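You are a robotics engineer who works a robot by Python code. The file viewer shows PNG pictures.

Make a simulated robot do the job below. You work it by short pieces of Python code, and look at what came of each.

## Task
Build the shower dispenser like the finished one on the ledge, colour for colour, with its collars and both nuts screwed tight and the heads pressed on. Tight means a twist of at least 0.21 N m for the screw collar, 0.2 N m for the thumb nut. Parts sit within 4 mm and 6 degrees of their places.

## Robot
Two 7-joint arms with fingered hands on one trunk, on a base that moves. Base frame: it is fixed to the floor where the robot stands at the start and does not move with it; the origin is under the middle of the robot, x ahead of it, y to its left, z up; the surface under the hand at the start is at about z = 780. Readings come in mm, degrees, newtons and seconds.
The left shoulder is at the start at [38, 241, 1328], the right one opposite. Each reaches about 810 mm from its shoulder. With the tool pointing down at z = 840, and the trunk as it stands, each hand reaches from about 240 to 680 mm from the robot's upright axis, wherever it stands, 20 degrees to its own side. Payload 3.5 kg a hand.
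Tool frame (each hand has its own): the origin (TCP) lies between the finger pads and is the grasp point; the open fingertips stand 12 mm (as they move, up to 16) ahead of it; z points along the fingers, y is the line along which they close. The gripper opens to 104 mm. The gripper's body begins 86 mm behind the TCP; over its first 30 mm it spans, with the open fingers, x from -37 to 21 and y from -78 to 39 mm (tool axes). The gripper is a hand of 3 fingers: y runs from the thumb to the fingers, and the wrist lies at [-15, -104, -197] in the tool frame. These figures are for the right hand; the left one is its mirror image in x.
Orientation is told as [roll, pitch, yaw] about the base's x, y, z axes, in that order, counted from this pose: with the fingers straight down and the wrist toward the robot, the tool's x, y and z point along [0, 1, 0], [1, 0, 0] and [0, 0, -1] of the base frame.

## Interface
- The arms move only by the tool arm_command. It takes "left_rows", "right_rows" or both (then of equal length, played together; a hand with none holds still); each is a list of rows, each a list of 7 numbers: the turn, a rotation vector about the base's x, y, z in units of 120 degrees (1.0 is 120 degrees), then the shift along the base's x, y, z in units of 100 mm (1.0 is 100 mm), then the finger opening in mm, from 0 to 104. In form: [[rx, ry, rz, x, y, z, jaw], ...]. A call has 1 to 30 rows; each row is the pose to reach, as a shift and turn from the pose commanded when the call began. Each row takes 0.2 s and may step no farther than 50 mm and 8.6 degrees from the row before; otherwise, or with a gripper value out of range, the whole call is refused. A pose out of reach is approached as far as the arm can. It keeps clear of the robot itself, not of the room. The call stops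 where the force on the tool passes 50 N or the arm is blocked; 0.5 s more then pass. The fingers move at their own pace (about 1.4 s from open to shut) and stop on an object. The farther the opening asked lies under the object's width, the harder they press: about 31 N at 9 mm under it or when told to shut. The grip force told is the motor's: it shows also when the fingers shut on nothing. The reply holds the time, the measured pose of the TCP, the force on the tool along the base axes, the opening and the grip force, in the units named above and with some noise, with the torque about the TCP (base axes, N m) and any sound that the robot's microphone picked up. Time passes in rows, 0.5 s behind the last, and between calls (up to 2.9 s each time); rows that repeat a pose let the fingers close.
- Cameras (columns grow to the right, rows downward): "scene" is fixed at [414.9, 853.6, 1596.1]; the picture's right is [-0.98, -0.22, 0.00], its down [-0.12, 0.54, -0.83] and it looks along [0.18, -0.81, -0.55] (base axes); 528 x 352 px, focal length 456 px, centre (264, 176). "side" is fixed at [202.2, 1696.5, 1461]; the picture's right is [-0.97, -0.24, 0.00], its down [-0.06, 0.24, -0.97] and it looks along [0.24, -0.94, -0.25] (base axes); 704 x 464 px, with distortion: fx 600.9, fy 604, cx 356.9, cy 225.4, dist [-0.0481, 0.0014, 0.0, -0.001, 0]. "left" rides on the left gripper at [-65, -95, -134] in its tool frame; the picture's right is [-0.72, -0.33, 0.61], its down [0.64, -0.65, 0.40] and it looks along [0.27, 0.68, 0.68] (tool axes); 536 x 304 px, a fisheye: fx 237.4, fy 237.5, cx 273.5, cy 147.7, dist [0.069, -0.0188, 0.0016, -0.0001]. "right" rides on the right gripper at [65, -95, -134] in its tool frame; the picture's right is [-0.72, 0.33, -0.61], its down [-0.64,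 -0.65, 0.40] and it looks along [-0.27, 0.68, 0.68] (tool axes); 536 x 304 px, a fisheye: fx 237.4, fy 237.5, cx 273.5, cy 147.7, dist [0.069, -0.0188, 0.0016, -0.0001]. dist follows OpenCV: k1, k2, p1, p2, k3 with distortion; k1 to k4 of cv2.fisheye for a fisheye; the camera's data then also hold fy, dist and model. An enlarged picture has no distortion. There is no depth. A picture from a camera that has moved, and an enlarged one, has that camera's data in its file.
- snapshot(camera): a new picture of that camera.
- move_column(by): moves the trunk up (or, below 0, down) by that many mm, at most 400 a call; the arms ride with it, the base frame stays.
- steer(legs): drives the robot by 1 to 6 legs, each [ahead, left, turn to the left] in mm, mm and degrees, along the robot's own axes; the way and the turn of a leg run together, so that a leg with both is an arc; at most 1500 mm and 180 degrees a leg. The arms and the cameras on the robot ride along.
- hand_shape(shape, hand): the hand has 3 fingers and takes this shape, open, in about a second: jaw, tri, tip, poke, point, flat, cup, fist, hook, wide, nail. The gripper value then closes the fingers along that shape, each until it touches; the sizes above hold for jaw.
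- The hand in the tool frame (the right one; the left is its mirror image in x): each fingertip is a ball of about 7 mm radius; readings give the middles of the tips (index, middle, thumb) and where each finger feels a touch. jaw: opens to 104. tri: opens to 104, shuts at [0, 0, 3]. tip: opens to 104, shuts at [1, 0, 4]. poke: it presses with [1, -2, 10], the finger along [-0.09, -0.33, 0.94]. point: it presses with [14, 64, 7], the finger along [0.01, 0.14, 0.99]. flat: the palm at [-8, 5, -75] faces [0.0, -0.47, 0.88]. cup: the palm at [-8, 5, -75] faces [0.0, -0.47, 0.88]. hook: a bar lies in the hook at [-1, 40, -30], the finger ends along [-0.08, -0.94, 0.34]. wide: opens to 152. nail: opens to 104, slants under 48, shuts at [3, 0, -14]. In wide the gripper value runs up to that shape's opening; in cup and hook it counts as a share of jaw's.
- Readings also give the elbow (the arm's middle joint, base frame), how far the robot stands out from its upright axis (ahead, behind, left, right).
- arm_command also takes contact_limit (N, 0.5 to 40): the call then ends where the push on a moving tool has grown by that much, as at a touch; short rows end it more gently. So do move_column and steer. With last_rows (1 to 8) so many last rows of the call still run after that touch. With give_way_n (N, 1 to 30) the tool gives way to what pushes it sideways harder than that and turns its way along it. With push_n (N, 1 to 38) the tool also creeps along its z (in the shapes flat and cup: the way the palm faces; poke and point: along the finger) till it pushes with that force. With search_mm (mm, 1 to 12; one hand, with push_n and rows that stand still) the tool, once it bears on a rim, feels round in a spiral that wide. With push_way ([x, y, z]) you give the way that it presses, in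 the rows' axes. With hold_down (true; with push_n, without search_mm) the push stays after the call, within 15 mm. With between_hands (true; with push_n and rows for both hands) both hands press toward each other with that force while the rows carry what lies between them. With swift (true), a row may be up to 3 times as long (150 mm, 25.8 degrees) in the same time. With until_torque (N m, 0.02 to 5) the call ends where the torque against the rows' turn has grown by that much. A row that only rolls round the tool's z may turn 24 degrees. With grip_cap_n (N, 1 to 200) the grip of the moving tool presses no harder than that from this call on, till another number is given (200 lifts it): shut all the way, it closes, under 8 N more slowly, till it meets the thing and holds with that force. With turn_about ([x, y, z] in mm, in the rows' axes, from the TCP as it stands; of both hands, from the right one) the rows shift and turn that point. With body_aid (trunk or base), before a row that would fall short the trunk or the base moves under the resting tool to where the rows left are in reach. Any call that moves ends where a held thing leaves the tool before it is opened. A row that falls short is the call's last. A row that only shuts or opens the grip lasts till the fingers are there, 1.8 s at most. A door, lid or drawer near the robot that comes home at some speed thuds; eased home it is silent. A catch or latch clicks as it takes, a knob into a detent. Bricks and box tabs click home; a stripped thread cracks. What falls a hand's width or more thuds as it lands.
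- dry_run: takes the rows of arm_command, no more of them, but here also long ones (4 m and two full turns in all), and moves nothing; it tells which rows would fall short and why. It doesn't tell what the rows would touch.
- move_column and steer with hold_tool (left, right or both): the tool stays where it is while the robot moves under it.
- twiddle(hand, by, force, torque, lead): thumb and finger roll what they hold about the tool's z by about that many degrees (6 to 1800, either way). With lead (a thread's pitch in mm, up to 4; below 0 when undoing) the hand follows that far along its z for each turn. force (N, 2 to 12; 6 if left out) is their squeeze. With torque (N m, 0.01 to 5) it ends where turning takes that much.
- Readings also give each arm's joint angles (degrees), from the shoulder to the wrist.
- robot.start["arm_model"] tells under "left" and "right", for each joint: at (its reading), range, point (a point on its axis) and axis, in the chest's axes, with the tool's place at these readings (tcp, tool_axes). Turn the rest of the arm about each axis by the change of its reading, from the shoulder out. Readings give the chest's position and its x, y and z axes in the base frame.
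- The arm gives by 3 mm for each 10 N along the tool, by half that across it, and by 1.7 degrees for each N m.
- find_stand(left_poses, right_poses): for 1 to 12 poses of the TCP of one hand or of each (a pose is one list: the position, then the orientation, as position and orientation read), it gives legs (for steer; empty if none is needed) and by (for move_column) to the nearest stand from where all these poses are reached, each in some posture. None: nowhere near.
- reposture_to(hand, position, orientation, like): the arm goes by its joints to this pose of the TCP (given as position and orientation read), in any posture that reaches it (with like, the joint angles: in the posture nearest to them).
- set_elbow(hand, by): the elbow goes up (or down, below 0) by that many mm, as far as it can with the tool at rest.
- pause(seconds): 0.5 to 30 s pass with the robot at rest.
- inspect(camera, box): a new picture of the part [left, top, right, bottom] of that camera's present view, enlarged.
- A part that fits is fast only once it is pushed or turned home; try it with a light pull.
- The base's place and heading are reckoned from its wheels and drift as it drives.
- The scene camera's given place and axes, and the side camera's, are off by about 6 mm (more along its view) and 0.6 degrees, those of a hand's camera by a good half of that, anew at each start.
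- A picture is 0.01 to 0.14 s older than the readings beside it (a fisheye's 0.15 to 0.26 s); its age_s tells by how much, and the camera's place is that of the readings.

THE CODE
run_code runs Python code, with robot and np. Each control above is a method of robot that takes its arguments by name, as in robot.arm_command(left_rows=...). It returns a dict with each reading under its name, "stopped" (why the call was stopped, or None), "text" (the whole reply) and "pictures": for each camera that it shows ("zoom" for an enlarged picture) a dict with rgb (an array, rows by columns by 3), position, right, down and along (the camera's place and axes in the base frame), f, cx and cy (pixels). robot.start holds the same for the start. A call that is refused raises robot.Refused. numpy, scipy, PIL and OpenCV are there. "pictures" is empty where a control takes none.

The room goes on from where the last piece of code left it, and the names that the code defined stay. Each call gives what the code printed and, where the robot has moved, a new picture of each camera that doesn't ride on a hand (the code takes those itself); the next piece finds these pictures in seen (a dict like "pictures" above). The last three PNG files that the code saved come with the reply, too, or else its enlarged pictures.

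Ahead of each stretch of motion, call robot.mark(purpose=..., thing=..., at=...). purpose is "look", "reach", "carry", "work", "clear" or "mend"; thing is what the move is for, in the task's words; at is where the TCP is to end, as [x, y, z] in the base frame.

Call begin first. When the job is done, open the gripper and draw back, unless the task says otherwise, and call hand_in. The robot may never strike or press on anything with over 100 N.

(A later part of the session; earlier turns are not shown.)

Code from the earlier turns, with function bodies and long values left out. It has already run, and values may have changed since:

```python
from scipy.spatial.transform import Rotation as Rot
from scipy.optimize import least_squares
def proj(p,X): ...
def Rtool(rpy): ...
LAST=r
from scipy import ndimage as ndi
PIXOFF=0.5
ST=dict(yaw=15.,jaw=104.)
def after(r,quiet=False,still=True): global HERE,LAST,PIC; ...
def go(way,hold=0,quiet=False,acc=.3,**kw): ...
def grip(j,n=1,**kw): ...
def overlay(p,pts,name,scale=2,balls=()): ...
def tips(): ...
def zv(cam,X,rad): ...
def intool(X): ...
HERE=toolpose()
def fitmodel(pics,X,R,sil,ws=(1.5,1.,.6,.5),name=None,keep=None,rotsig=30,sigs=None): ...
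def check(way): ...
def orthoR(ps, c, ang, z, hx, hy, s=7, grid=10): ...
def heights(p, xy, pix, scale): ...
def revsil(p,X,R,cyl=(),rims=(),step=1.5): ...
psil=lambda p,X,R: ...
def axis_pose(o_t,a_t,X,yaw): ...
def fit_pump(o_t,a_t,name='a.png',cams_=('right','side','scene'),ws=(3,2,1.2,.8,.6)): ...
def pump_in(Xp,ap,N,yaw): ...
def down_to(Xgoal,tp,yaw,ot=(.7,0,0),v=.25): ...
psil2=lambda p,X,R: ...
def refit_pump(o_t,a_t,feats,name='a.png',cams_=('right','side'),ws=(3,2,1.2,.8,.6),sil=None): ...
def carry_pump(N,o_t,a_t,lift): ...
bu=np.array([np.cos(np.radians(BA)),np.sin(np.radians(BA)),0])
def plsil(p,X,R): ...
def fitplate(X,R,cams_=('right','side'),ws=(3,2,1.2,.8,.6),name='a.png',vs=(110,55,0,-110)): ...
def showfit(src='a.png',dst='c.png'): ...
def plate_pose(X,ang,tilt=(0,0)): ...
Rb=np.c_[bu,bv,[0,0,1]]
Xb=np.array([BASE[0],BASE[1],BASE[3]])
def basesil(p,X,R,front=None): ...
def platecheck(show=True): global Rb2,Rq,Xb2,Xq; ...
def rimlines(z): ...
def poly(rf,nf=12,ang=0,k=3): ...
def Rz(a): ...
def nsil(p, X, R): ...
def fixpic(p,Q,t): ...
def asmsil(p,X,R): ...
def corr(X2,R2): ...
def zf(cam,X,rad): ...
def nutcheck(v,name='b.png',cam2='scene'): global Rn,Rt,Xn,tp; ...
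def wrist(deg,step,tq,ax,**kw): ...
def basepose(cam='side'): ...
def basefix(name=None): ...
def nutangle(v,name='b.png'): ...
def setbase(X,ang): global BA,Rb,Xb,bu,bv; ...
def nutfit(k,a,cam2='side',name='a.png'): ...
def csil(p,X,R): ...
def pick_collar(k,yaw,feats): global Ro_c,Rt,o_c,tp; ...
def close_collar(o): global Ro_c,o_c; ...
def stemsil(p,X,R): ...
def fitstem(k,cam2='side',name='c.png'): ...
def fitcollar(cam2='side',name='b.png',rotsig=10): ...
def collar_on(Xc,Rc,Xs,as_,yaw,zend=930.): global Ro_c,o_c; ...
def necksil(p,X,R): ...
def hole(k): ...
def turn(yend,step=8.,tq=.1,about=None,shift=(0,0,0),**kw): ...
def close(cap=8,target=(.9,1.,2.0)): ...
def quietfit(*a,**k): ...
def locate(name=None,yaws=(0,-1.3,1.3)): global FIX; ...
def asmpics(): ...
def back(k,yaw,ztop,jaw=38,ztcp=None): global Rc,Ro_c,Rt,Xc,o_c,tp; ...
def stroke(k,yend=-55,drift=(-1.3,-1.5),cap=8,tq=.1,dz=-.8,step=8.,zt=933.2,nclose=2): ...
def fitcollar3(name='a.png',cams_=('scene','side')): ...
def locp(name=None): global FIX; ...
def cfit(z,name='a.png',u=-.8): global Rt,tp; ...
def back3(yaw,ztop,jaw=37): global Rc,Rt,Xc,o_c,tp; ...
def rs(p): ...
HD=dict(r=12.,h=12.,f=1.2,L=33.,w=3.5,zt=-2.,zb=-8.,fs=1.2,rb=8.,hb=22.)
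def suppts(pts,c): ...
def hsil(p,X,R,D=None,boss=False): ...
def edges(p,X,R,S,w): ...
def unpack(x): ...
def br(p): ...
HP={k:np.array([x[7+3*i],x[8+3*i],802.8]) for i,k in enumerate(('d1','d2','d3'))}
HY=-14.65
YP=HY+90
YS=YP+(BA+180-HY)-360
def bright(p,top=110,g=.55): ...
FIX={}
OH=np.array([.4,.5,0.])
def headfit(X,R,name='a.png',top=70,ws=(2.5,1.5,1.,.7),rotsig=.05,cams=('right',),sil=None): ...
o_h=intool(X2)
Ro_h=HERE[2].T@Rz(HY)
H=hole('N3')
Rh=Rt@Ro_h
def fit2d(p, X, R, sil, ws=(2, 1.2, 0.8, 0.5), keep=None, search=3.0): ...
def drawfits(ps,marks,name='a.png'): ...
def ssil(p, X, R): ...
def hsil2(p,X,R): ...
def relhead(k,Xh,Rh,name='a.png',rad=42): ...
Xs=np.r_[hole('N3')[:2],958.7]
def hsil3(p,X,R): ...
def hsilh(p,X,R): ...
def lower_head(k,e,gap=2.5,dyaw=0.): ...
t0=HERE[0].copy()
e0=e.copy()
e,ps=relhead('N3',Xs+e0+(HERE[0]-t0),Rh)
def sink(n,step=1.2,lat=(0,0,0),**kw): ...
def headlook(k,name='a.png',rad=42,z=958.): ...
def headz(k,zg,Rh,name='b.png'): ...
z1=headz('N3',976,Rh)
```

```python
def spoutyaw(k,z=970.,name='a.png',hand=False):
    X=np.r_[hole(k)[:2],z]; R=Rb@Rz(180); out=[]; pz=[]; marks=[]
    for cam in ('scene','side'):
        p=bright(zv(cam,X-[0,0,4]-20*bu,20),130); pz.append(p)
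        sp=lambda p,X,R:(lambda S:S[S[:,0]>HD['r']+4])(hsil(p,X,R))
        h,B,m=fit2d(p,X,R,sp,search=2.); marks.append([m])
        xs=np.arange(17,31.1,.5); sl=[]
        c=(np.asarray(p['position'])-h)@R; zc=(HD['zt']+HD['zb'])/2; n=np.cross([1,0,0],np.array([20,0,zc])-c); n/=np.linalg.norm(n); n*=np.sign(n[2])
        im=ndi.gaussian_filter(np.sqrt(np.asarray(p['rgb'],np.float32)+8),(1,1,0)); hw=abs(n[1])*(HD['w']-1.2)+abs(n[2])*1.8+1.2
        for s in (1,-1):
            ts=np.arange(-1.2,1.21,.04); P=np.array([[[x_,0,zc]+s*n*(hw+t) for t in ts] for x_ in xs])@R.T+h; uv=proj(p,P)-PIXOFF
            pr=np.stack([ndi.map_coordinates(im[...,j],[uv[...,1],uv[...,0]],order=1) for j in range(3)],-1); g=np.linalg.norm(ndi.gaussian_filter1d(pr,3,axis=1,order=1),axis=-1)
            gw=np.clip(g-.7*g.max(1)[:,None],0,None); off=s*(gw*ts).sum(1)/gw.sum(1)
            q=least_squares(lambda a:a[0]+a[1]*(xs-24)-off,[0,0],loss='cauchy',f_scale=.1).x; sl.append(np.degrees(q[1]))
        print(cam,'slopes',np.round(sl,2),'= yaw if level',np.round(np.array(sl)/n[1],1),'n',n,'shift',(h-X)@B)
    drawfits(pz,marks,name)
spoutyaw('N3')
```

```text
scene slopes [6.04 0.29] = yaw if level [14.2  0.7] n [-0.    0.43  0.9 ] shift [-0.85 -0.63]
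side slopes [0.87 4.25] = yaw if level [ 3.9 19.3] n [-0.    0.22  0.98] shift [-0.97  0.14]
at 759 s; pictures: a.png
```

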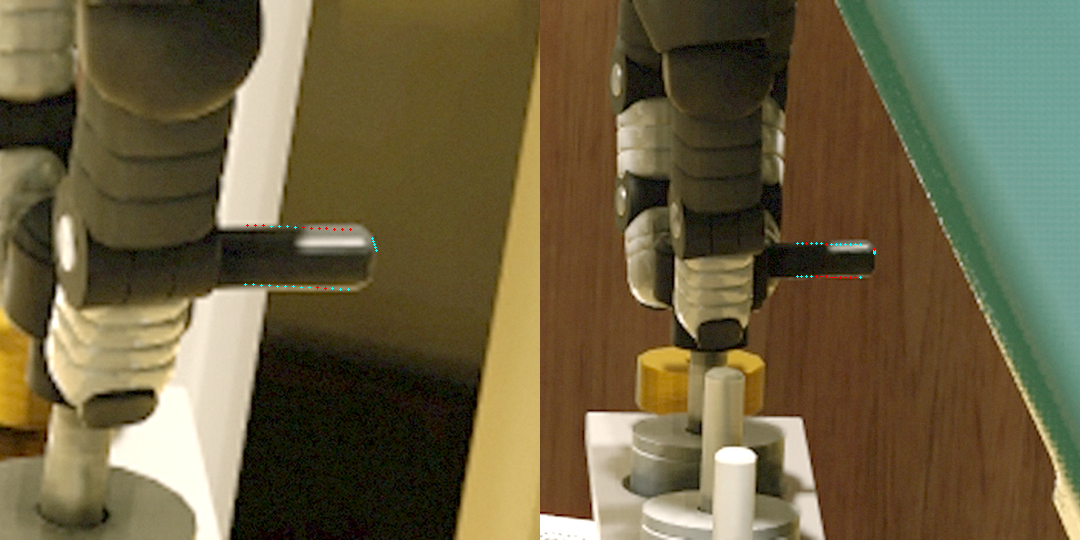

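```python
robot.mark(purpose='clear',thing='head',at=[float(H[0]),float(H[1]),1015.])
def release_head():
    r=robot.arm_command(right_rows=[[0,0,0,0,0,.02,0],[0,0,0,0,0,.035,36]],grip_cap_n=8); ST['jaw']=36.; after(r,quiet=True)
    r=robot.arm_command(right_rows=[[0,0,0,0,0,0,36]]); return after(r)
r=robot.arm_command(right_rows=[[0,0,0,0,0,.02,0],[0,0,0,0,0,.035,20],[0,0,0,0,0,.035,36],[0,0,0,0,0,.035,36]]); ST['jaw']=36.; after(r)
p0=HERE[0].copy()
r=go([dict(p=p0+[0,0,30],yaw=YS,v=.4,r=10),dict(p=p0+[22,8,48],yaw=YS+16,v=.6)],hold=1)
tp,Rt=locp()
X=np.r_[hole('N3')[:2],970.]
pz=[bright(zf('right',X-[0,0,6]-8*bu,32),130),bright(zv('side',X-[0,0,8]-8*bu,32),130),bright(zv('scene',X-[0,0,8]-8*bu,32),130)]
drawfits(pz,[[]]*3,'a.png')
```

```text
t 761.1 stopped: None | pos [ 379.54 -485.55  962.88] rpy [ -0.06   0.01 -83.04] read [378.2, -485.7, 963.1] F [-0.3, 0.7, 0.0] M [-0.04, -0.01, -0.01] gap 34.0 grip 0.0
    right_mean force: [-0.27, 0.06, -0.68] | right_fingertips: [[9.2, 25.2, 3.8], [-8.2, 26.3, 4.5], [0.1, -25.6, 3.6]] | right_joint angles: [-27.2, 36.5, 45.5, 105.6, 11.7, -90.3, 70.5] | right joints allow a turn about the tool's z of: [40.0, -180.0]
t 762.8 stopped: None | pos [ 401.58 -478.43 1010.79] rpy [ -0.27  -0.16 -66.9 ] read [401.1, -478.1, 1011.1] F [-0.5, -0.2, 0.5] M [0.03, 0.05, -0.01] gap 34.0 grip 0.0
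    right_fingertips: [[9.2, 25.2, 3.8], [-8.2, 26.3, 4.5], [0.1, -25.6, 3.6]] | right_joint angles: [-31.1, 40.5, 51.2, 110.4, 21.4, -87.5, 57.5] | right joints allow a turn about the tool's z of: [40.0, -200.0]
locp [200 211] true TCP minus told [0.19 1.79 3.1 ] turn [ 0.46  0.05 -0.4 ]
at 763 s; pictures: scene, side, a.png
```

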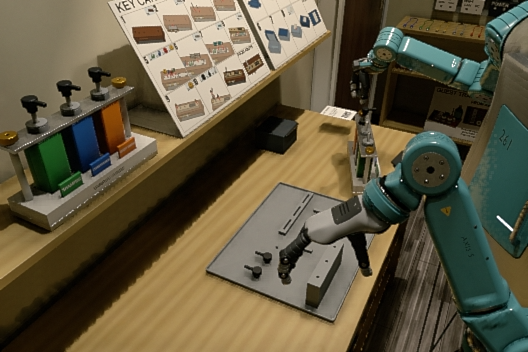

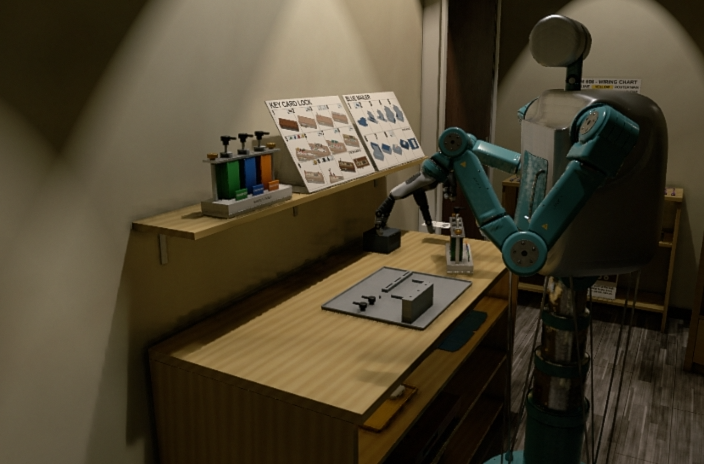

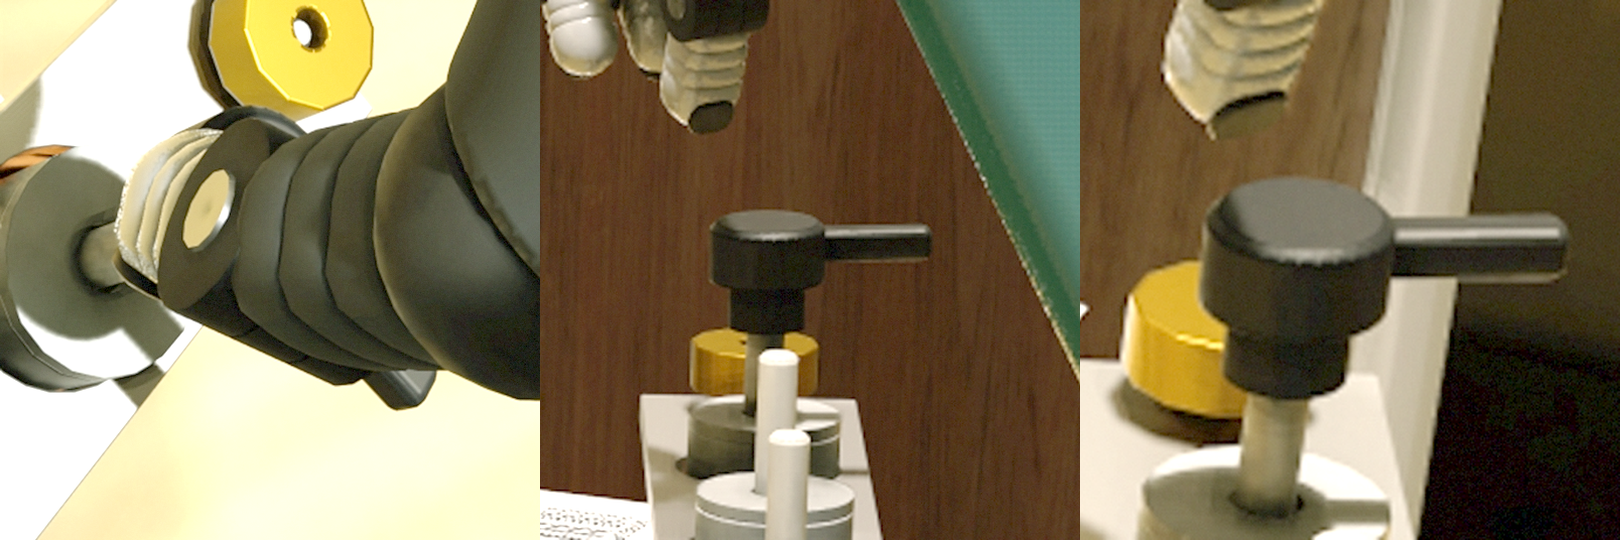

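```python
def hfull(p,X,R):
    S=hsil(p,X,R); c=(np.asarray(p['position'])-X)@R; a0=np.arctan2(c[1],c[0])
    near=(S[:,2]<-HD['h']+.1)&(np.abs((S[:,0]*-np.sin(a0)+S[:,1]*np.cos(a0)))<8.5)
    far=(np.abs(S[:,2])<.01)&(S[:,0]<13); S=S[~near&~far]
    T=revsil(p,X,R,[(-20,-16,HD['rb'])],[(1.7,10.2,'far'),(-HD['hb'],HD['rb'],'near')],step=.8)
    return np.vstack([S,T])
X4,R4=fitmodel(pz[1:],X,Rb@Rz(180),hfull,ws=(1.5,1,.7,.5,.5),rotsig=10,name='b.png')
print((X4-Xb)@Rb,X4[2],Rot.from_matrix(Rb.T@R4).as_euler('xyz',degrees=True))
# hand camera: spout tip against the collar under it
p=bright(zf('right',X-[0,0,14]-12*bu,42),130)
Xs=np.r_[hole('N3')[:2],958.7]
s,Bs,m1=fit2d(p,Xs,np.eye(3),lambda p,X,R:revsil(p,X,R,[(-28,-23,3.95)],[(-29,15.95,'near'),(-29,4.7,'near')],step=.8),search=2.)
print('collar shift',(s-Xs)@Bs)
lines=[]
for dy in (-6,0,6):
    R_=Rb@Rz(180+dy); w=HD['w']; lines.append([np.r_[Xs[:2],X4[2]]+(s-Xs)+R_@np.array(q) for q in ([20,-w,-.25],[33.75,-w,-.25],[33.75,w,-.25],[20,w,-.25])])
overlay(dict(p,rgb=p['rgb'].astype(np.uint8)),lines+[[q] for q in m1[0][::6]],'a.png',2);
```

```text
inliers [(109, 110), (84, 104)]
[  0.45 -68.07 155.63] 968.9171175076754 [  0.16  -2.74 178.14]
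collar shift [0.79 0.06]
at 763 s; pictures: b.png, a.png
```

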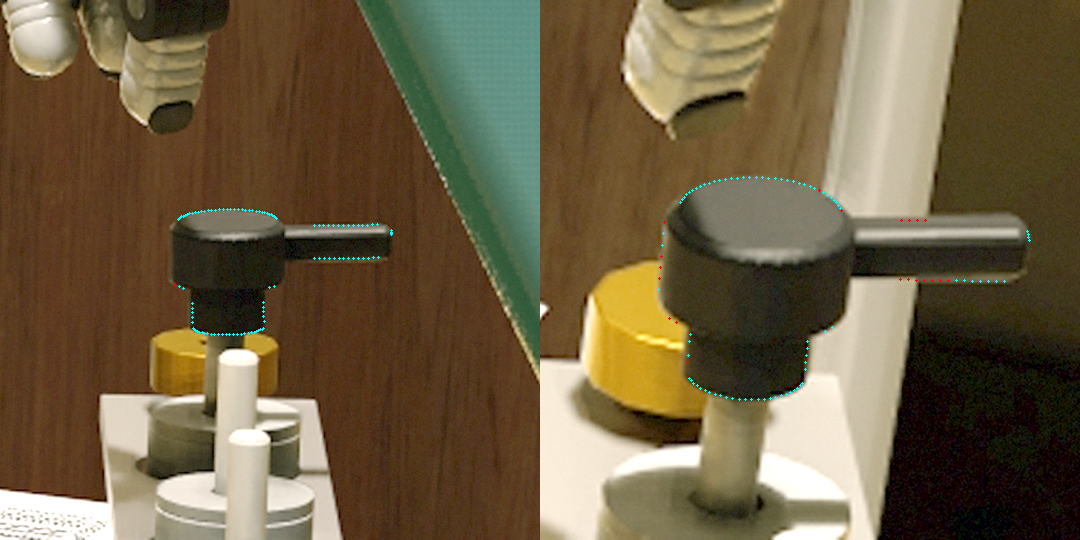

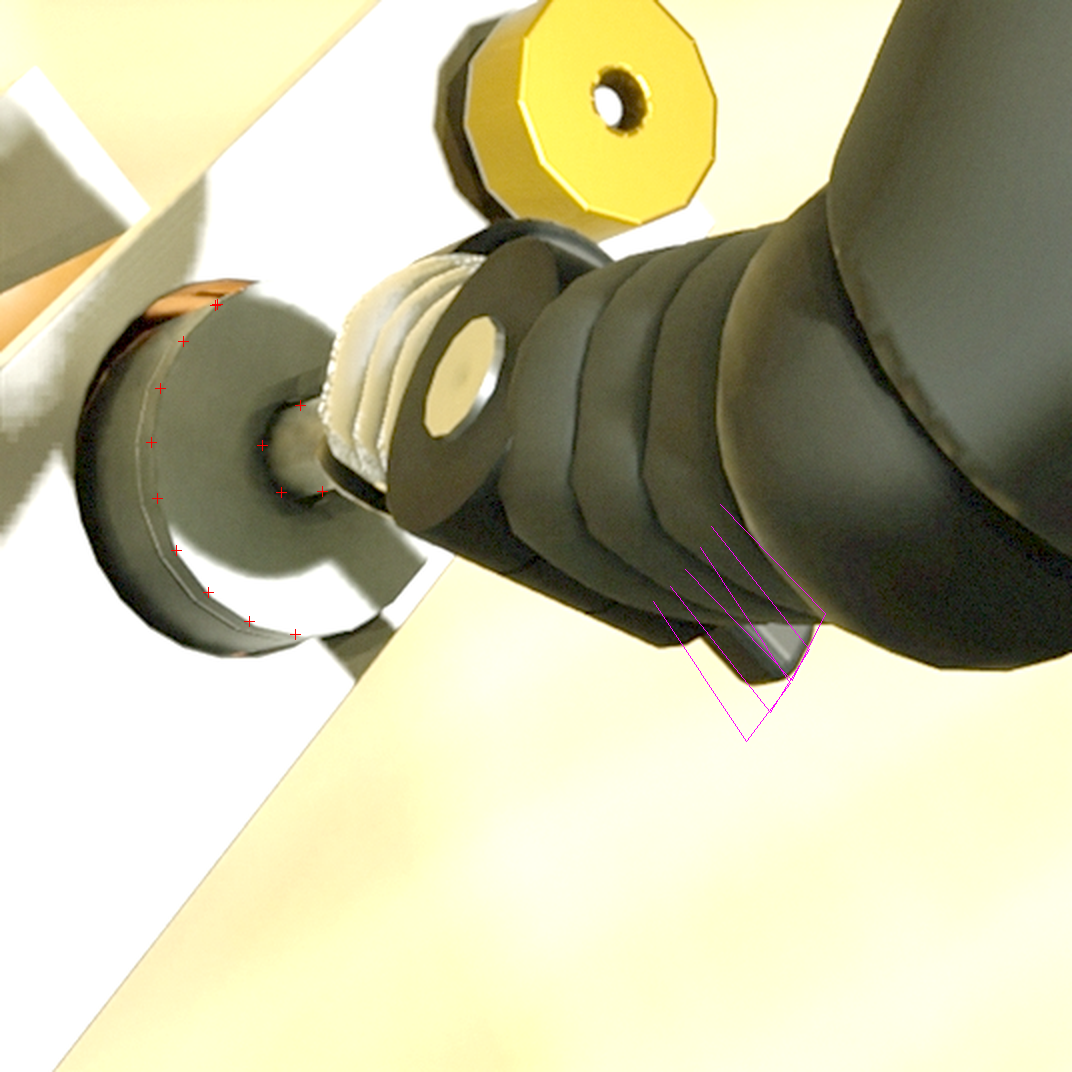

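```python
p=bright(zf('right',X-[0,0,4]-12*bu,28),150)
lines=[]
Xo=X4+(s-Xs)
outs=[]
for dy,pit in ((0,0),(6,0),(4,-2.7)):
    R_=Rb@Rz(180+dy)@Rot.from_euler('y',pit,degrees=True).as_matrix(); S=np.vstack([hsil(p,Xo,R_),revsil(p,Xo,R_,[],[(1.7,10.2,'far')])]); outs.append([(Xo+S[:,:3]@R_.T,np.ones(len(S),bool))])
drawfits([p]*3,outs,'a.png')
```

```text
at 763 s; pictures: a.png
```

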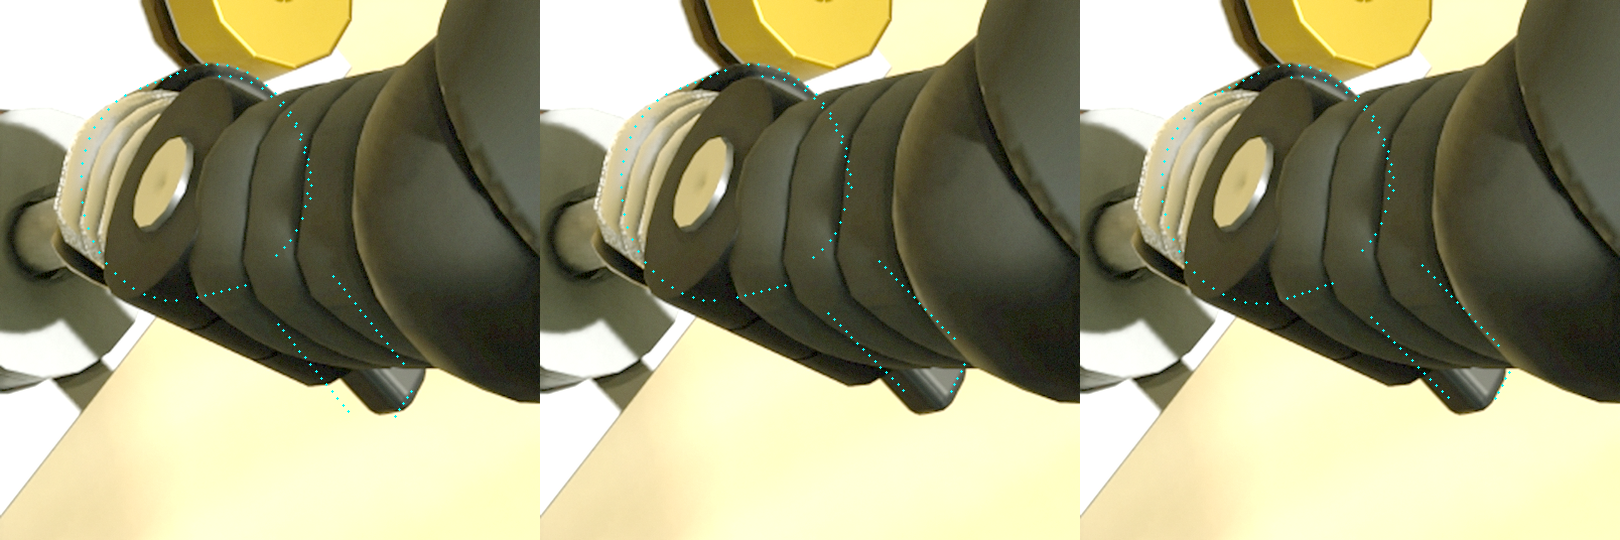

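```python
robot.mark(purpose='mend',thing='head',at=[float(H[0]),float(H[1]),969.])
off=np.array([.7,1.6,1.5])
goal=np.r_[H[:2],968.6]-Rtool([0,0,YS+5])@OH-off
r=go([dict(p=goal+[0,0,32],yaw=YS+5,v=.6,r=10),dict(p=goal,v=.3)],hold=1)
tp,Rt=locp()
X=np.r_[H[:2],969.]
p=bright(zf('right',X-[0,0,6]-4*bu,26),90)
def hsilo(p,X,R):
    S=hsil(p,X,R); S=S[S[:,0]<HD['r']+2]; c=(np.asarray(p['position'])-X)@R; sg=np.sign(c[1]); out=[]
    for x_ in np.arange(12.5,17.6,.5):
        q0=np.array([x_,0,-3.]); n=np.cross([1,0,0],q0-c); n/=np.linalg.norm(n); cs=np.array([[x_,sy*(HD['w']-HD['fs']),z] for sy in(-1,1) for z in (HD['zt']-HD['fs'],HD['zb']+HD['fs'])])
        for s_ in (1,-1): out.append(np.r_[cs[np.argmax(cs@(s_*n))]+HD['fs']*s_*n,s_*n])
    return np.vstack([S,out])
Xa,_,_=fit2d(p,X,Rb@Rz(185),hsilo)
def fityaw(p,Xa,R,sil=hsilo,name='a.png',rng=8):
    # cylinder first, then the turn about z from the spout's root
    Xa,B,m=fit2d(p,Xa,R,lambda p,X,R:(lambda S:S[S[:,0]<12.2])(sil(p,X,R)),search=2.)
    im=ndi.gaussian_filter(np.sqrt(np.asarray(p['rgb'],np.float32)+8),(1,1,0)).mean(2); res=[]
    S=sil(p,Xa,R); S=S[S[:,0]>12.2]
    for side in (0,1):
        Q=S[side::2]; ds=np.arange(-rng,rng+.1,.25); sc=[]
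        for d in ds:
            R_=Rz(d)@R; P=Xa+Q[:,:3]@R_.T; N=Q[:,3:]@R_.T
            f=lambda P:ndi.map_coordinates(im,(proj(p,P)-PIXOFF).T[::-1],order=1); sc.append(np.median(f(P+.12*N)-f(P-.12*N)))
        res.append((ds[np.argmax(sc)],np.max(sc).round(2)))
    R_=Rz(np.mean([r_[0] for r_ in res]))@R
    drawfits([p],[[m,(Xa+S[:,:3]@R_.T,np.ones(len(S),bool))]],name); return Xa,res
Xa,res=fityaw(p,Xa,Rb@Rz(185)); print((Xa-Xb)@Rb,(Xa-tp)@Rt,res)
```

```text
t 764.4 stopped: None | pos [ 376.24 -489.3   967.94] rpy [  0.13  -0.22 -77.81] read [376.2, -486.3, 967.6] F [0.2, -0.3, -0.2] M [0.03, -0.02, 0.03] gap 34.0 grip 0.1
    right_fingertips: [[9.2, 25.2, 3.8], [-8.2, 26.3, 4.5], [0.1, -25.6, 3.6]] | right_joint angles: [-29.2, 35.2, 47.9, 107.0, 13.5, -86.7, 65.2] | right joints allow a turn about the tool's z of: [120.0, -180.0]
locp [199 221] true TCP minus told [1.5  3.61 3.13] turn [ 0.02  0.05 -0.26]
[ -0.02 -67.13 155.41] [0.   0.52 2.37] [(np.float64(-0.75), np.float32(6.69)), (np.float64(-0.75), np.float32(5.91))]
at 764 s; pictures: scene, side, a.png
```

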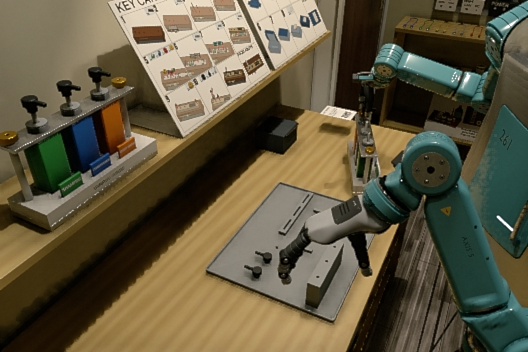

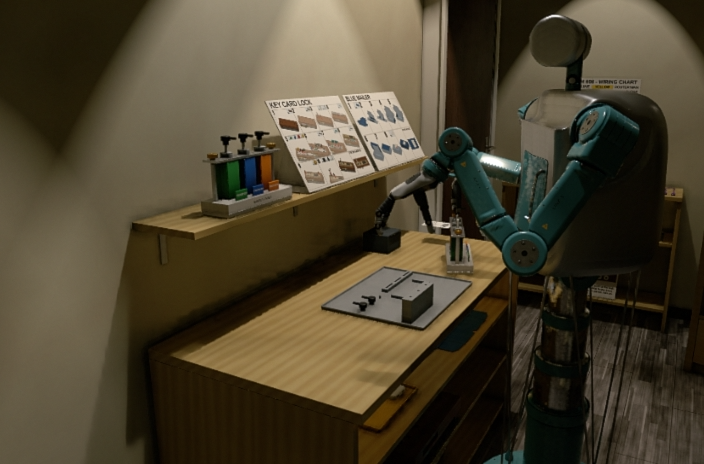

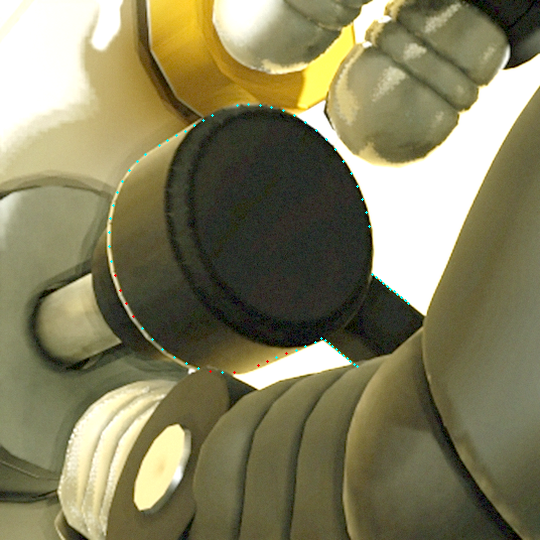

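```python
r=robot.arm_command(right_rows=[[0,0,0,0,0,-.015,0]]*3,grip_cap_n=8); ST['jaw']=0.; after(r)
def hsilc(p,X,R):
    S=hsil(p,X,R); S=S[S[:,0]<12.1]; c=(np.asarray(p['position'])-X)@R; S=S[~((S[:,1]*np.sign(c[1])>5)&(S[:,0]>-9))]; out=[]
    for x_ in np.arange(12.5,15.1,.25):
        q0=np.array([x_,0,-3.]); n=np.cross([1,0,0],q0-c); n/=np.linalg.norm(n); n*=np.sign(n[2]); cs=np.array([[x_,sy*(HD['w']-HD['fs']),z] for sy in(-1,1) for z in (HD['zt']-HD['fs'],HD['zb']+HD['fs'])])
        out+= [np.r_[cs[np.argmax(cs@n)]+HD['fs']*n,n]]*2
    return np.vstack([S,out])
def gripyaw(X,y0=180.,name='a.png'):
    p=bright(zf('right',X-[0,0,4]-6*bu,20),90); Xa,_,_=fit2d(p,X,Rb@Rz(y0),lambda p,X,R:(lambda S:S[S[:,0]<12.2])(hsilc(p,X,R)))
    Xa,res=fityaw(p,Xa,Rb@Rz(y0),sil=hsilc,name=name); print('spout direction',y0+res[0][0],res[0][1]); return y0+res[0][0]
tp,Rt=locp(); y1=gripyaw(X,184.,'b.png')
r=turn(HERE[1][2]-5.5,step=1.5,tq=.12,about=Rt@OH)
tp,Rt=locp(); y2=gripyaw(X,182.)
```

```text
t 765.5 stopped: None | pos [ 376.97 -488.59  965.77] rpy [  0.29  -0.16 -77.81] read [377.4, -486.5, 965.8] F [0.2, 0.7, 0.5] M [0.01, 0.01, 0.01] gap 17.8 grip 5.4
    right_mean force: [0.25, -0.04, 0.25] | right_fingertips: [[9.0, 15.1, 3.6], [-8.1, 13.4, 3.5], [0.0, -19.9, 3.2]] | right_touch: [[6.8, 10.2, 3.5], [-4.5, 7.8, 4.3], [1.2, -13.1, 2.9]] | right_joint angles: [-29.2, 35.2, 47.8, 106.9, 13.4, -86.5, 65.2] | right joints allow a turn about the tool's z of: [120.0, -170.0]
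locp [207 236] true TCP minus told [-0.36  2.78  1.59] turn [ 0.05  0.04 -0.24]
spout direction 184.25 5.44
turned 5 F [-0.4, -0.1, -0.6] Mz 0.08 z 965.7 grip 6.5 tips [[9.8, 15.0, 4.0], [-8.5, 13.3, 4.8], [-0.5, -18.4, 2.7]] None
locp [200 217] true TCP minus told [-0.12  2.03  2.13] turn [0.36 0.03 1.07]
spout direction 182.0 5.29
at 767 s; pictures: scene, side, b.png, a.png
```

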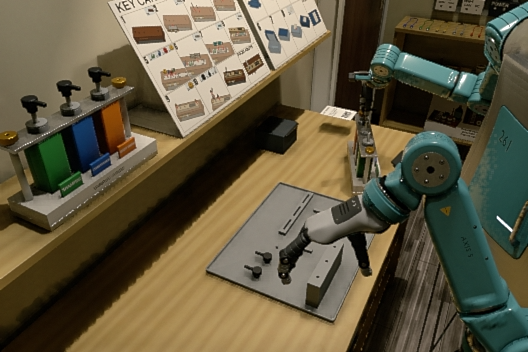

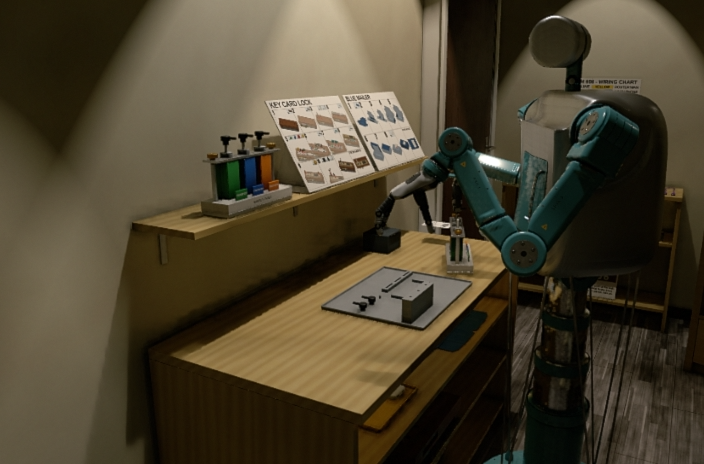

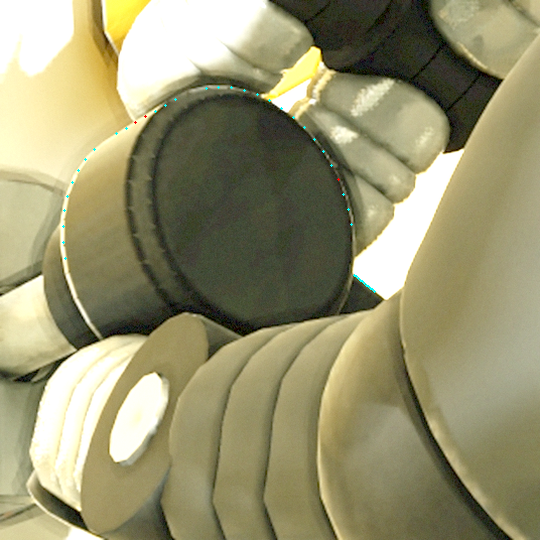

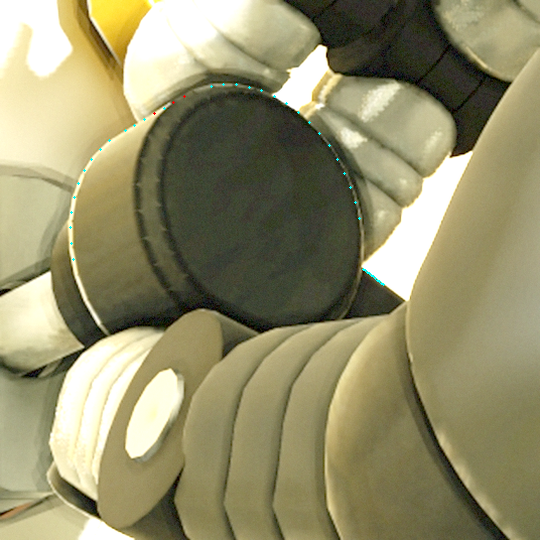

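```python
r=turn(HERE[1][2]-3.,step=1.,tq=.07,about=Rt@OH)
tp,Rt=locp(); y2=gripyaw(X,181.)
print(r['text'].split('\n')[-3:])
```

```text
turned 3 F [0.5, -0.2, -0.1] Mz 0.04 z 965.9 grip 5.6 tips [[9.8, 15.0, 4.0], [-8.5, 13.3, 4.8], [-1.2, -16.9, 3.0]] None
locp [192 216] true TCP minus told [-1.04  3.24  2.02] turn [0.04 0.05 0.37]
spout direction 181.75 3.69
['stands out: [525.0, 240.0, 341.0, 724.0]', 'chest position: [43.2, 121.5, 1332.9]', 'chest axes: [[0.965, 0.2578, -0.0486], [-0.2581, 0.9661, 0.0], [0.0469, 0.0126, 0.9988]]']
at 767 s; pictures: scene, side, a.png
```

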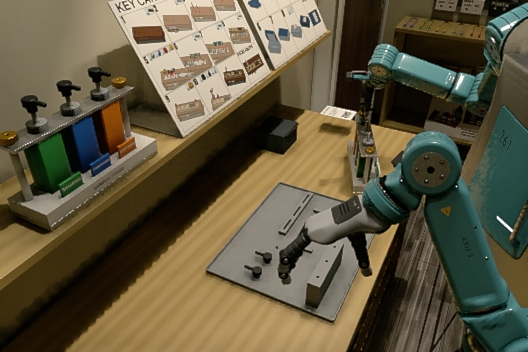

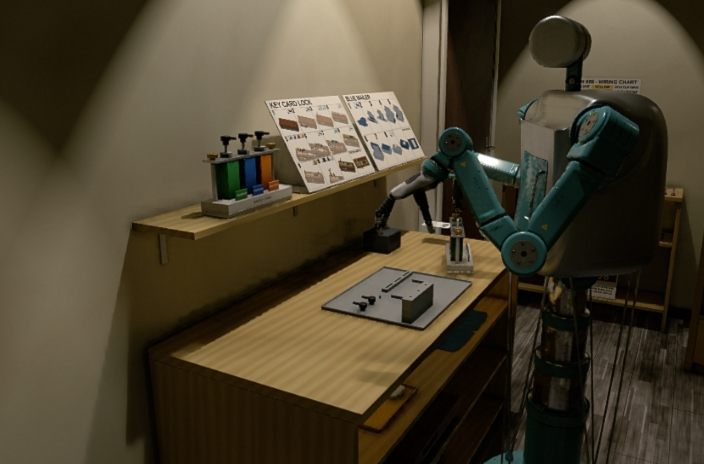

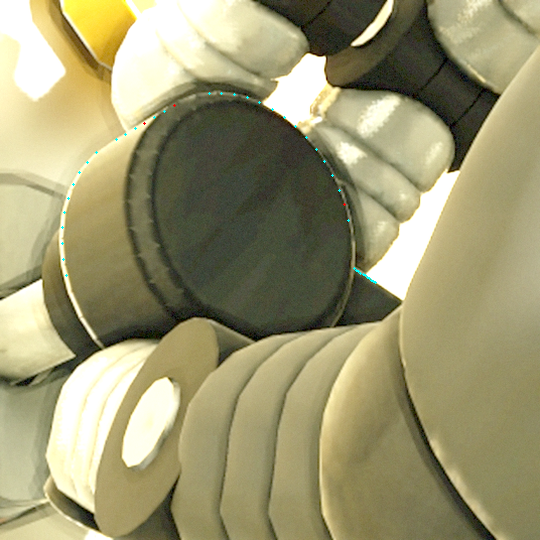

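```python
robot.mark(purpose='clear',thing='head',at=[float(H[0]),float(H[1]),1010.])
r=grip(36,2)
tp,Rt=locp()
p=bright(zf('right',X-[0,0,6]-4*bu,26),90)
Xa,_,_=fit2d(p,X,Rb@Rz(182),hsilo)
Xa,res=fityaw(p,Xa,Rb@Rz(182)); print((Xa-Xb)@Rb,[182+a for a,_ in res])
```

```text
t 769.2 stopped: None | pos [ 377.63 -488.62  965.34] rpy [  0.37   0.11 -86.32] read [377.1, -486.3, 965.9] F [-0.4, -0.7, 0.0] M [0.02, 0.02, 0.02] gap 32.6 grip 0.1
    right_mean force: [-0.08, -0.07, -0.04] | right_fingertips: [[8.8, 24.2, 5.6], [-9.3, 25.1, 3.4], [-1.6, -26.2, 2.6]] | right_joint angles: [-26.0, 36.2, 46.0, 105.6, 10.7, -92.6, 72.1] | right joints allow a turn about the tool's z of: [40.0, -190.0]
locp [194 212] true TCP minus told [-0.94  2.8   1.92] turn [-0.    0.05 -0.2 ]
[  0.3  -67.47 155.52] [np.float64(182.25), np.float64(182.25)]
at 769 s; pictures: scene, side, a.png
```

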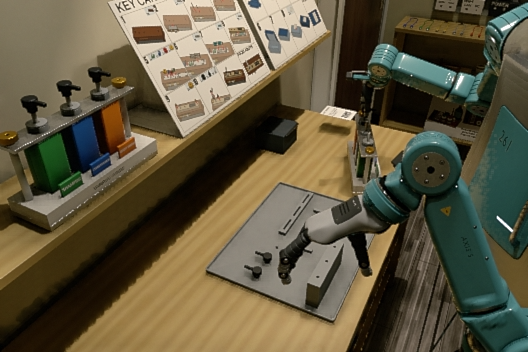

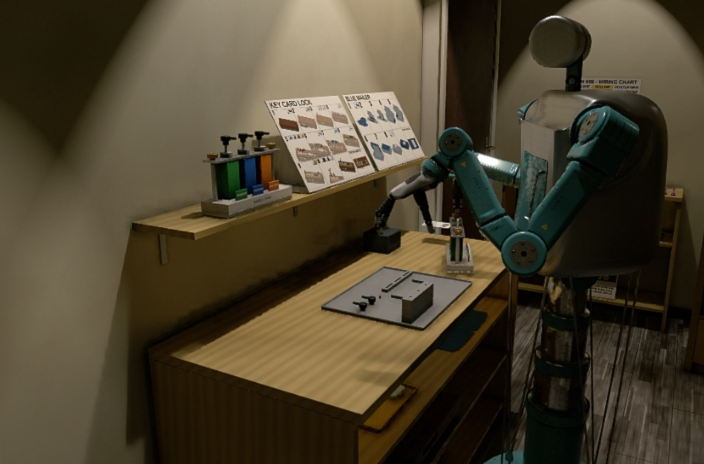

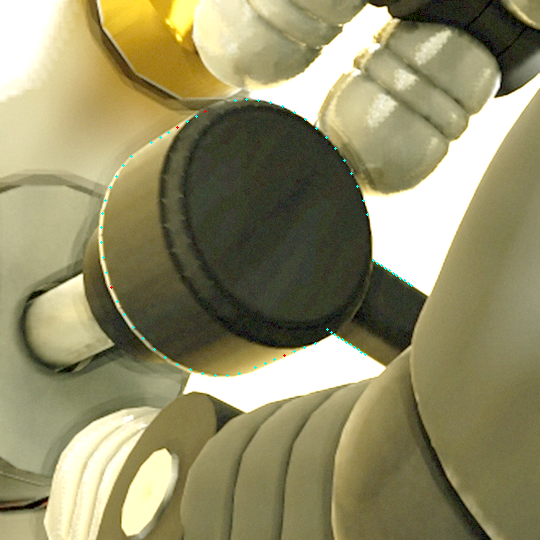

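```python
def to_head(k,jaw=34,dz=836.):
    global FIX
    c=HP[k]; pre=np.array([c[0]-1.,c[1]+1.5,dz]); p0=HERE[0].copy(); y0=HERE[1][2]
    way=[dict(p=p0+[0,0,42],yaw=y0,v=.5,r=14),dict(p=[450,p0[1]+40,1012],yaw=-60,v=1,r=40),dict(p=[530,-170,965],yaw=25,v=1,r=70),dict(p=pre+[0,-8,42],yaw=YP-2,jaw=jaw,v=1,r=32),dict(p=pre,yaw=YP,jaw=jaw,v=.5)]
    if not check(way): return None
    robot.mark(purpose='reach',thing='head',at=[float(c[0]),float(c[1]),802.5]); FIX={}
    r=go(way,hold=1)
    p=zv('right',c-[0,0,6],30); X,R=fitmodel([bright(p,70)],c,Rz(HY),hsil,ws=(2.5,1.5,1.,.7),rotsig=.05,name='a.png')
    d=(X-p['position']); X2=p['position']+d*(c[2]-p['position'][2])/d[2]; print(k,X-c,X2-c); return (X+X2)/2
c=to_head('d2')
```

```text
25 rows; arm clearance 130, lowest elbow 1111; every row is in reach
t 774.6 stopped: None | pos [575.16  55.37 838.04] rpy [ 0.09 -0.07 75.31] read [575.8, 56.5, 837.6] F [-0.4, 0.1, -0.7] M [0.03, 0.02, 0.0] gap 32.6 grip 0.0
    right_fingertips: [[9.1, 24.0, 4.8], [-9.3, 25.1, 3.4], [0.1, -25.6, 2.9]] | right_joint angles: [36.1, 24.2, -36.0, 58.7, 69.2, -55.9, -58.4] | right joints allow a turn about the tool's z of: [160.0, -30.0]
inliers [(45, 70)]
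d2 [-0.36  2.59 -1.95] [-1.36  1.73  0.  ]
at 775 s; pictures: scene, side, a.png
```

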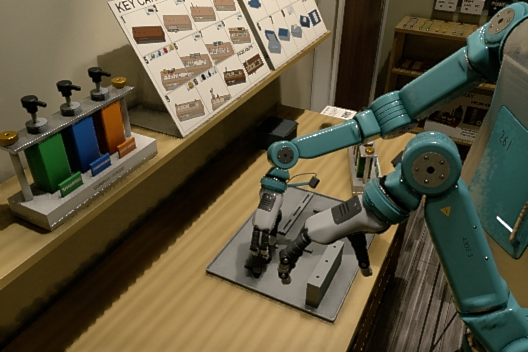

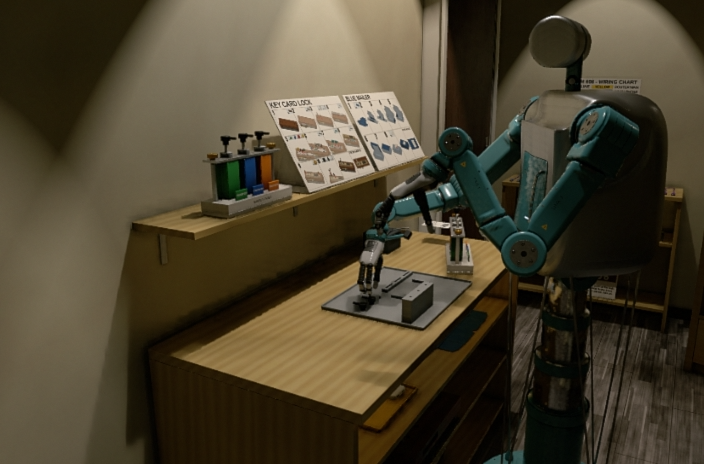

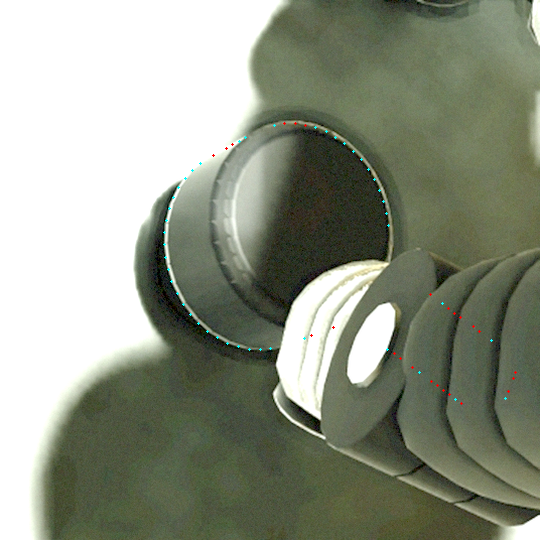

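```python
OH=np.array([-.3,.8,0.])
goal=c-Rtool([0,0,YP])@OH
r=go([dict(p=goal+[0,0,18],yaw=YP,v=.4,r=5),dict(p=goal,v=.16)],hold=1)
X,R=headfit(c,Rz(HY),name='b.png'); print(X-HP['d2'],intool(X))
p=bright(zv('right',X-[0,0,6]+4*Rz(HY)[:,0],26),70)
Xa,res=fityaw(p,X,Rz(HY)); print(intool(Xa),res)
```

```text
t 776.0 stopped: None | pos [572.33  51.26 802.04] rpy [ 0.03 -0.09 75.22] read [574.0, 51.4, 800.9] F [0.7, 0.9, -0.8] M [-0.05, 0.02, 0.0] gap 32.6 grip 0.0
    right_fingertips: [[9.1, 24.0, 4.8], [-9.3, 25.1, 3.4], [0.1, -25.6, 2.9]] | right_joint angles: [36.2, 20.7, -35.1, 48.7, 71.6, -52.3, -67.1] | right joints allow a turn about the tool's z of: [140.0, -20.0]
inliers [(61, 68)]
[-1.31  1.46  2.05] [-2.18  1.99 -2.81]
[-2.15  2.01 -2.81] [(np.float64(7.0), np.float32(0.02)), (np.float64(0.0), np.float32(0.34))]
at 776 s; pictures: scene, side, b.png, a.png
```

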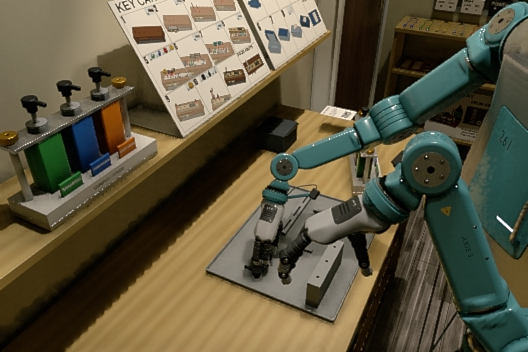

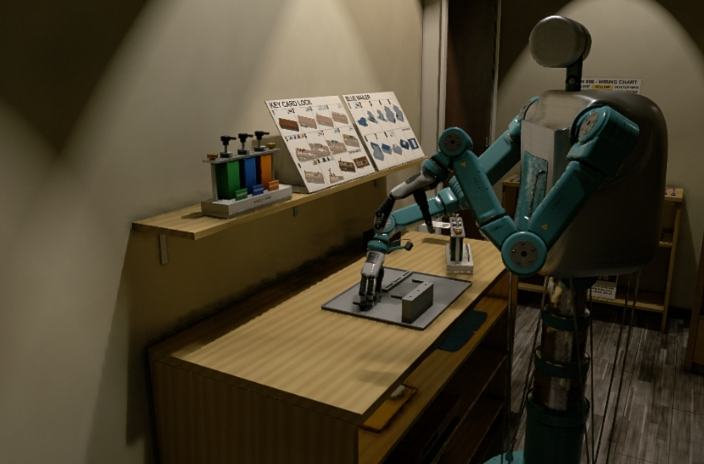

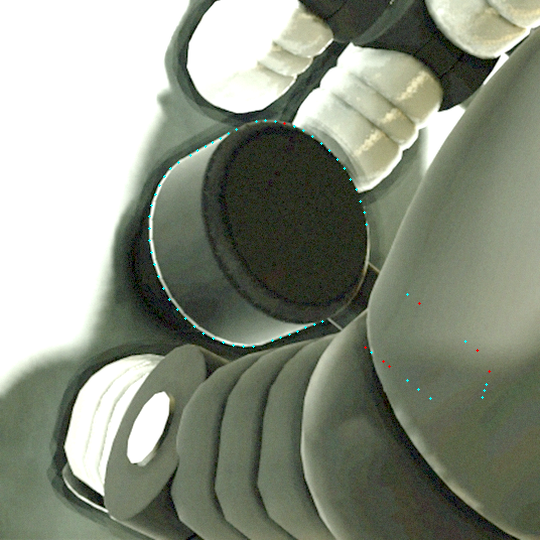

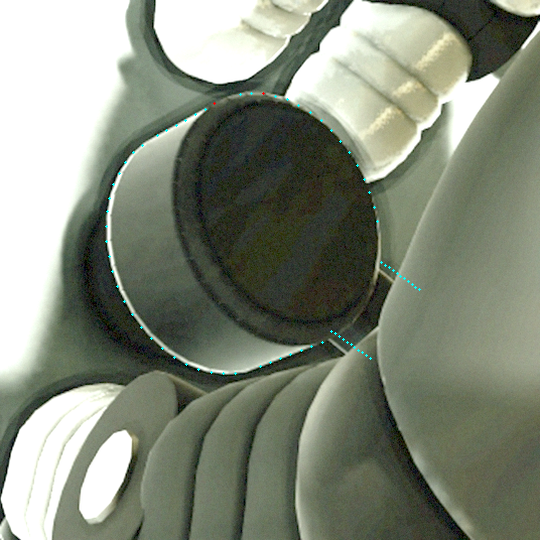

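```python
def close_head(o):
    d=HERE[2]@(o-OH); assert np.linalg.norm(d)<5
    r=robot.arm_command(right_rows=[[0,0,0,*(d/100),ST['jaw']]]*2+[[0,0,0,*(d/100),0]]*3,grip_cap_n=8); ST['jaw']=0.; after(r)
    X1=HERE[0]+HERE[2]@OH
    X2,R2=headfit(X1,Rz(HY),rotsig=5,sil=hsilc); print(intool(X2),Rot.from_matrix(R2).as_euler('xyz',degrees=True)); return X2
X2=close_head(np.array([-2.2,2.1,-1.8]))
```

```text
t 778.1 stopped: None | pos [575.52  53.72 801.97] rpy [ 0.11 -0.1  75.7 ] read [575.6, 52.3, 802.4] F [0.1, 1.0, -0.9] M [0.02, 0.01, 0.03] gap 15.1 grip 5.3
    right_mean force: [-0.06, 0.45, 0.05] | right_fingertips: [[9.8, 13.4, 5.1], [-8.9, 14.5, 3.5], [-0.2, -18.5, 2.5]] | right_touch: [[7.1, 10.6, 5.1], [-5.7, 8.8, 3.5], [-0.4, -11.9, 3.2]] | right_joint angles: [37.1, 20.3, -35.1, 47.4, 71.9, -52.8, -68.2] | right joints allow a turn about the tool's z of: [140.0, -10.0]
inliers [(48, 53)]
[-0.05 -0.94 -1.77] [  1.06   1.06 -11.75]
at 778 s; pictures: scene, side, a.png
```

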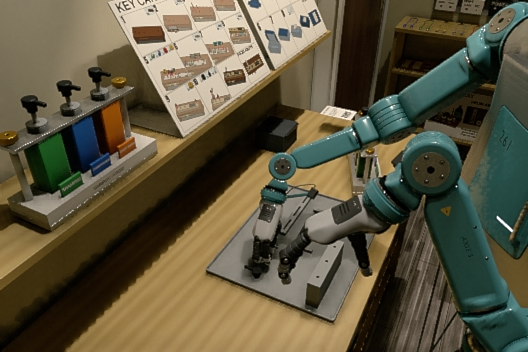

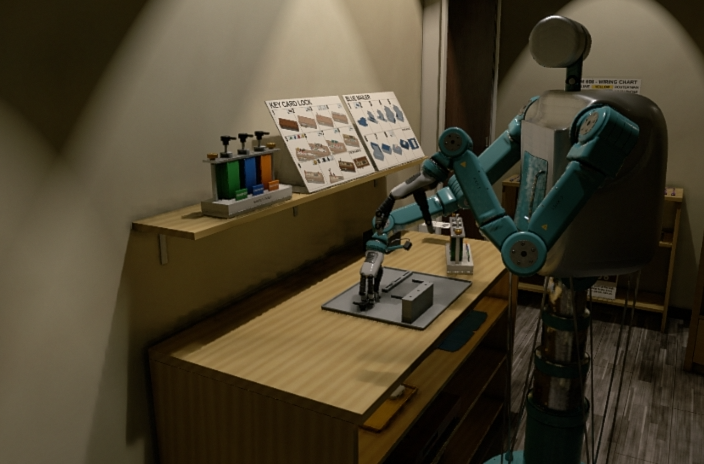

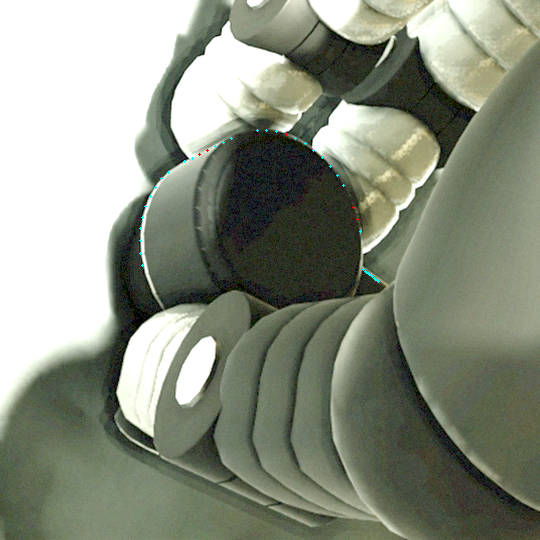

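```python
def carry_head(k,X2,yaw,zh=986.):
    global o_h,Ro_h,H,tp,Rt,Rh,Xs
    o_h=intool(X2); Ro_h=HERE[2].T@Rz(HY); H=hole(k); Xs=np.r_[H[:2],958.7]
    hov=np.array([H[0],H[1],zh])-Rtool([0,0,yaw])@o_h-np.array([1.,1.,1.]); p0=HERE[0].copy()
    way=[dict(p=p0+[0,0,45],yaw=YP,v=.45,r=18),dict(p=[525,-150,975],yaw=15,v=1,r=70),dict(p=[H[0]+62,H[1]+35,1010],yaw=-68,v=1,r=40),dict(p=hov+[0,0,16],yaw=yaw,v=.6,r=10),dict(p=hov,v=.3)]
    if not check(way): return None
    robot.mark(purpose='carry',thing='head',at=[float(H[0]),float(H[1]),969.])
    r=go(way,hold=1); tp,Rt=locp(); Xh=tp+Rt@o_h; Xh[2]=(Xh[2]+LAST['right_position'][2]+1.5-o_h[2])/2; Rh=Rt@Ro_h
    e,ps=relhead(k,Xh,Rh); gripyaw(Xs+e,180.,'b.png'); return e
e=carry_head('N2',X2,YS-2.5)
```

```text
25 rows; arm clearance 127, lowest elbow 1107; every row is in reach
t 783.5 stopped: None | pos [ 369.03 -423.89  984.47] rpy [ -0.37   0.05 -85.61] read [367.7, -423.3, 983.3] F [-0.6, 0.2, 0.5] M [-0.01, 0.0, -0.02] gap 13.6 grip 8.1
    right_fingertips: [[8.6, 14.8, 5.0], [-8.9, 14.5, 3.5], [-0.2, -18.5, 2.5]] | right_touch: [[6.2, 10.7, 4.6], [-6.2, 7.9, 3.7], [-0.5, -12.3, 3.1]] | right_joint angles: [-26.7, 33.6, 41.8, 119.5, 8.2, -103.6, 76.6] | right joints allow a turn about the tool's z of: [20.0, -250.0]
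locp [244 257] true TCP minus told [2.7  2.31 0.07] turn [ 0.06  1.84 -0.33]
stem [-0.21  0.06] 0.71 head [ 0.12 -0.08] 0.78
stem [0.18 0.79] 0.92 head [2.91 1.49] 0.67
  res [ 0.48 -0.64 -0.66  0.44] head origin minus stem top (u,v,z) [-0.52 -3.09 26.25]
stem [-0.07  0.38] 0.83 head [2.63 0.57] 0.72
  res [ 0.66 -0.89 -0.37  0.33 -0.54  0.3 ] head origin minus stem top (u,v,z) [-0.82 -3.18 26.34]
spout direction 182.0 4.97
at 784 s; pictures: scene, side, a.png, b.png
```

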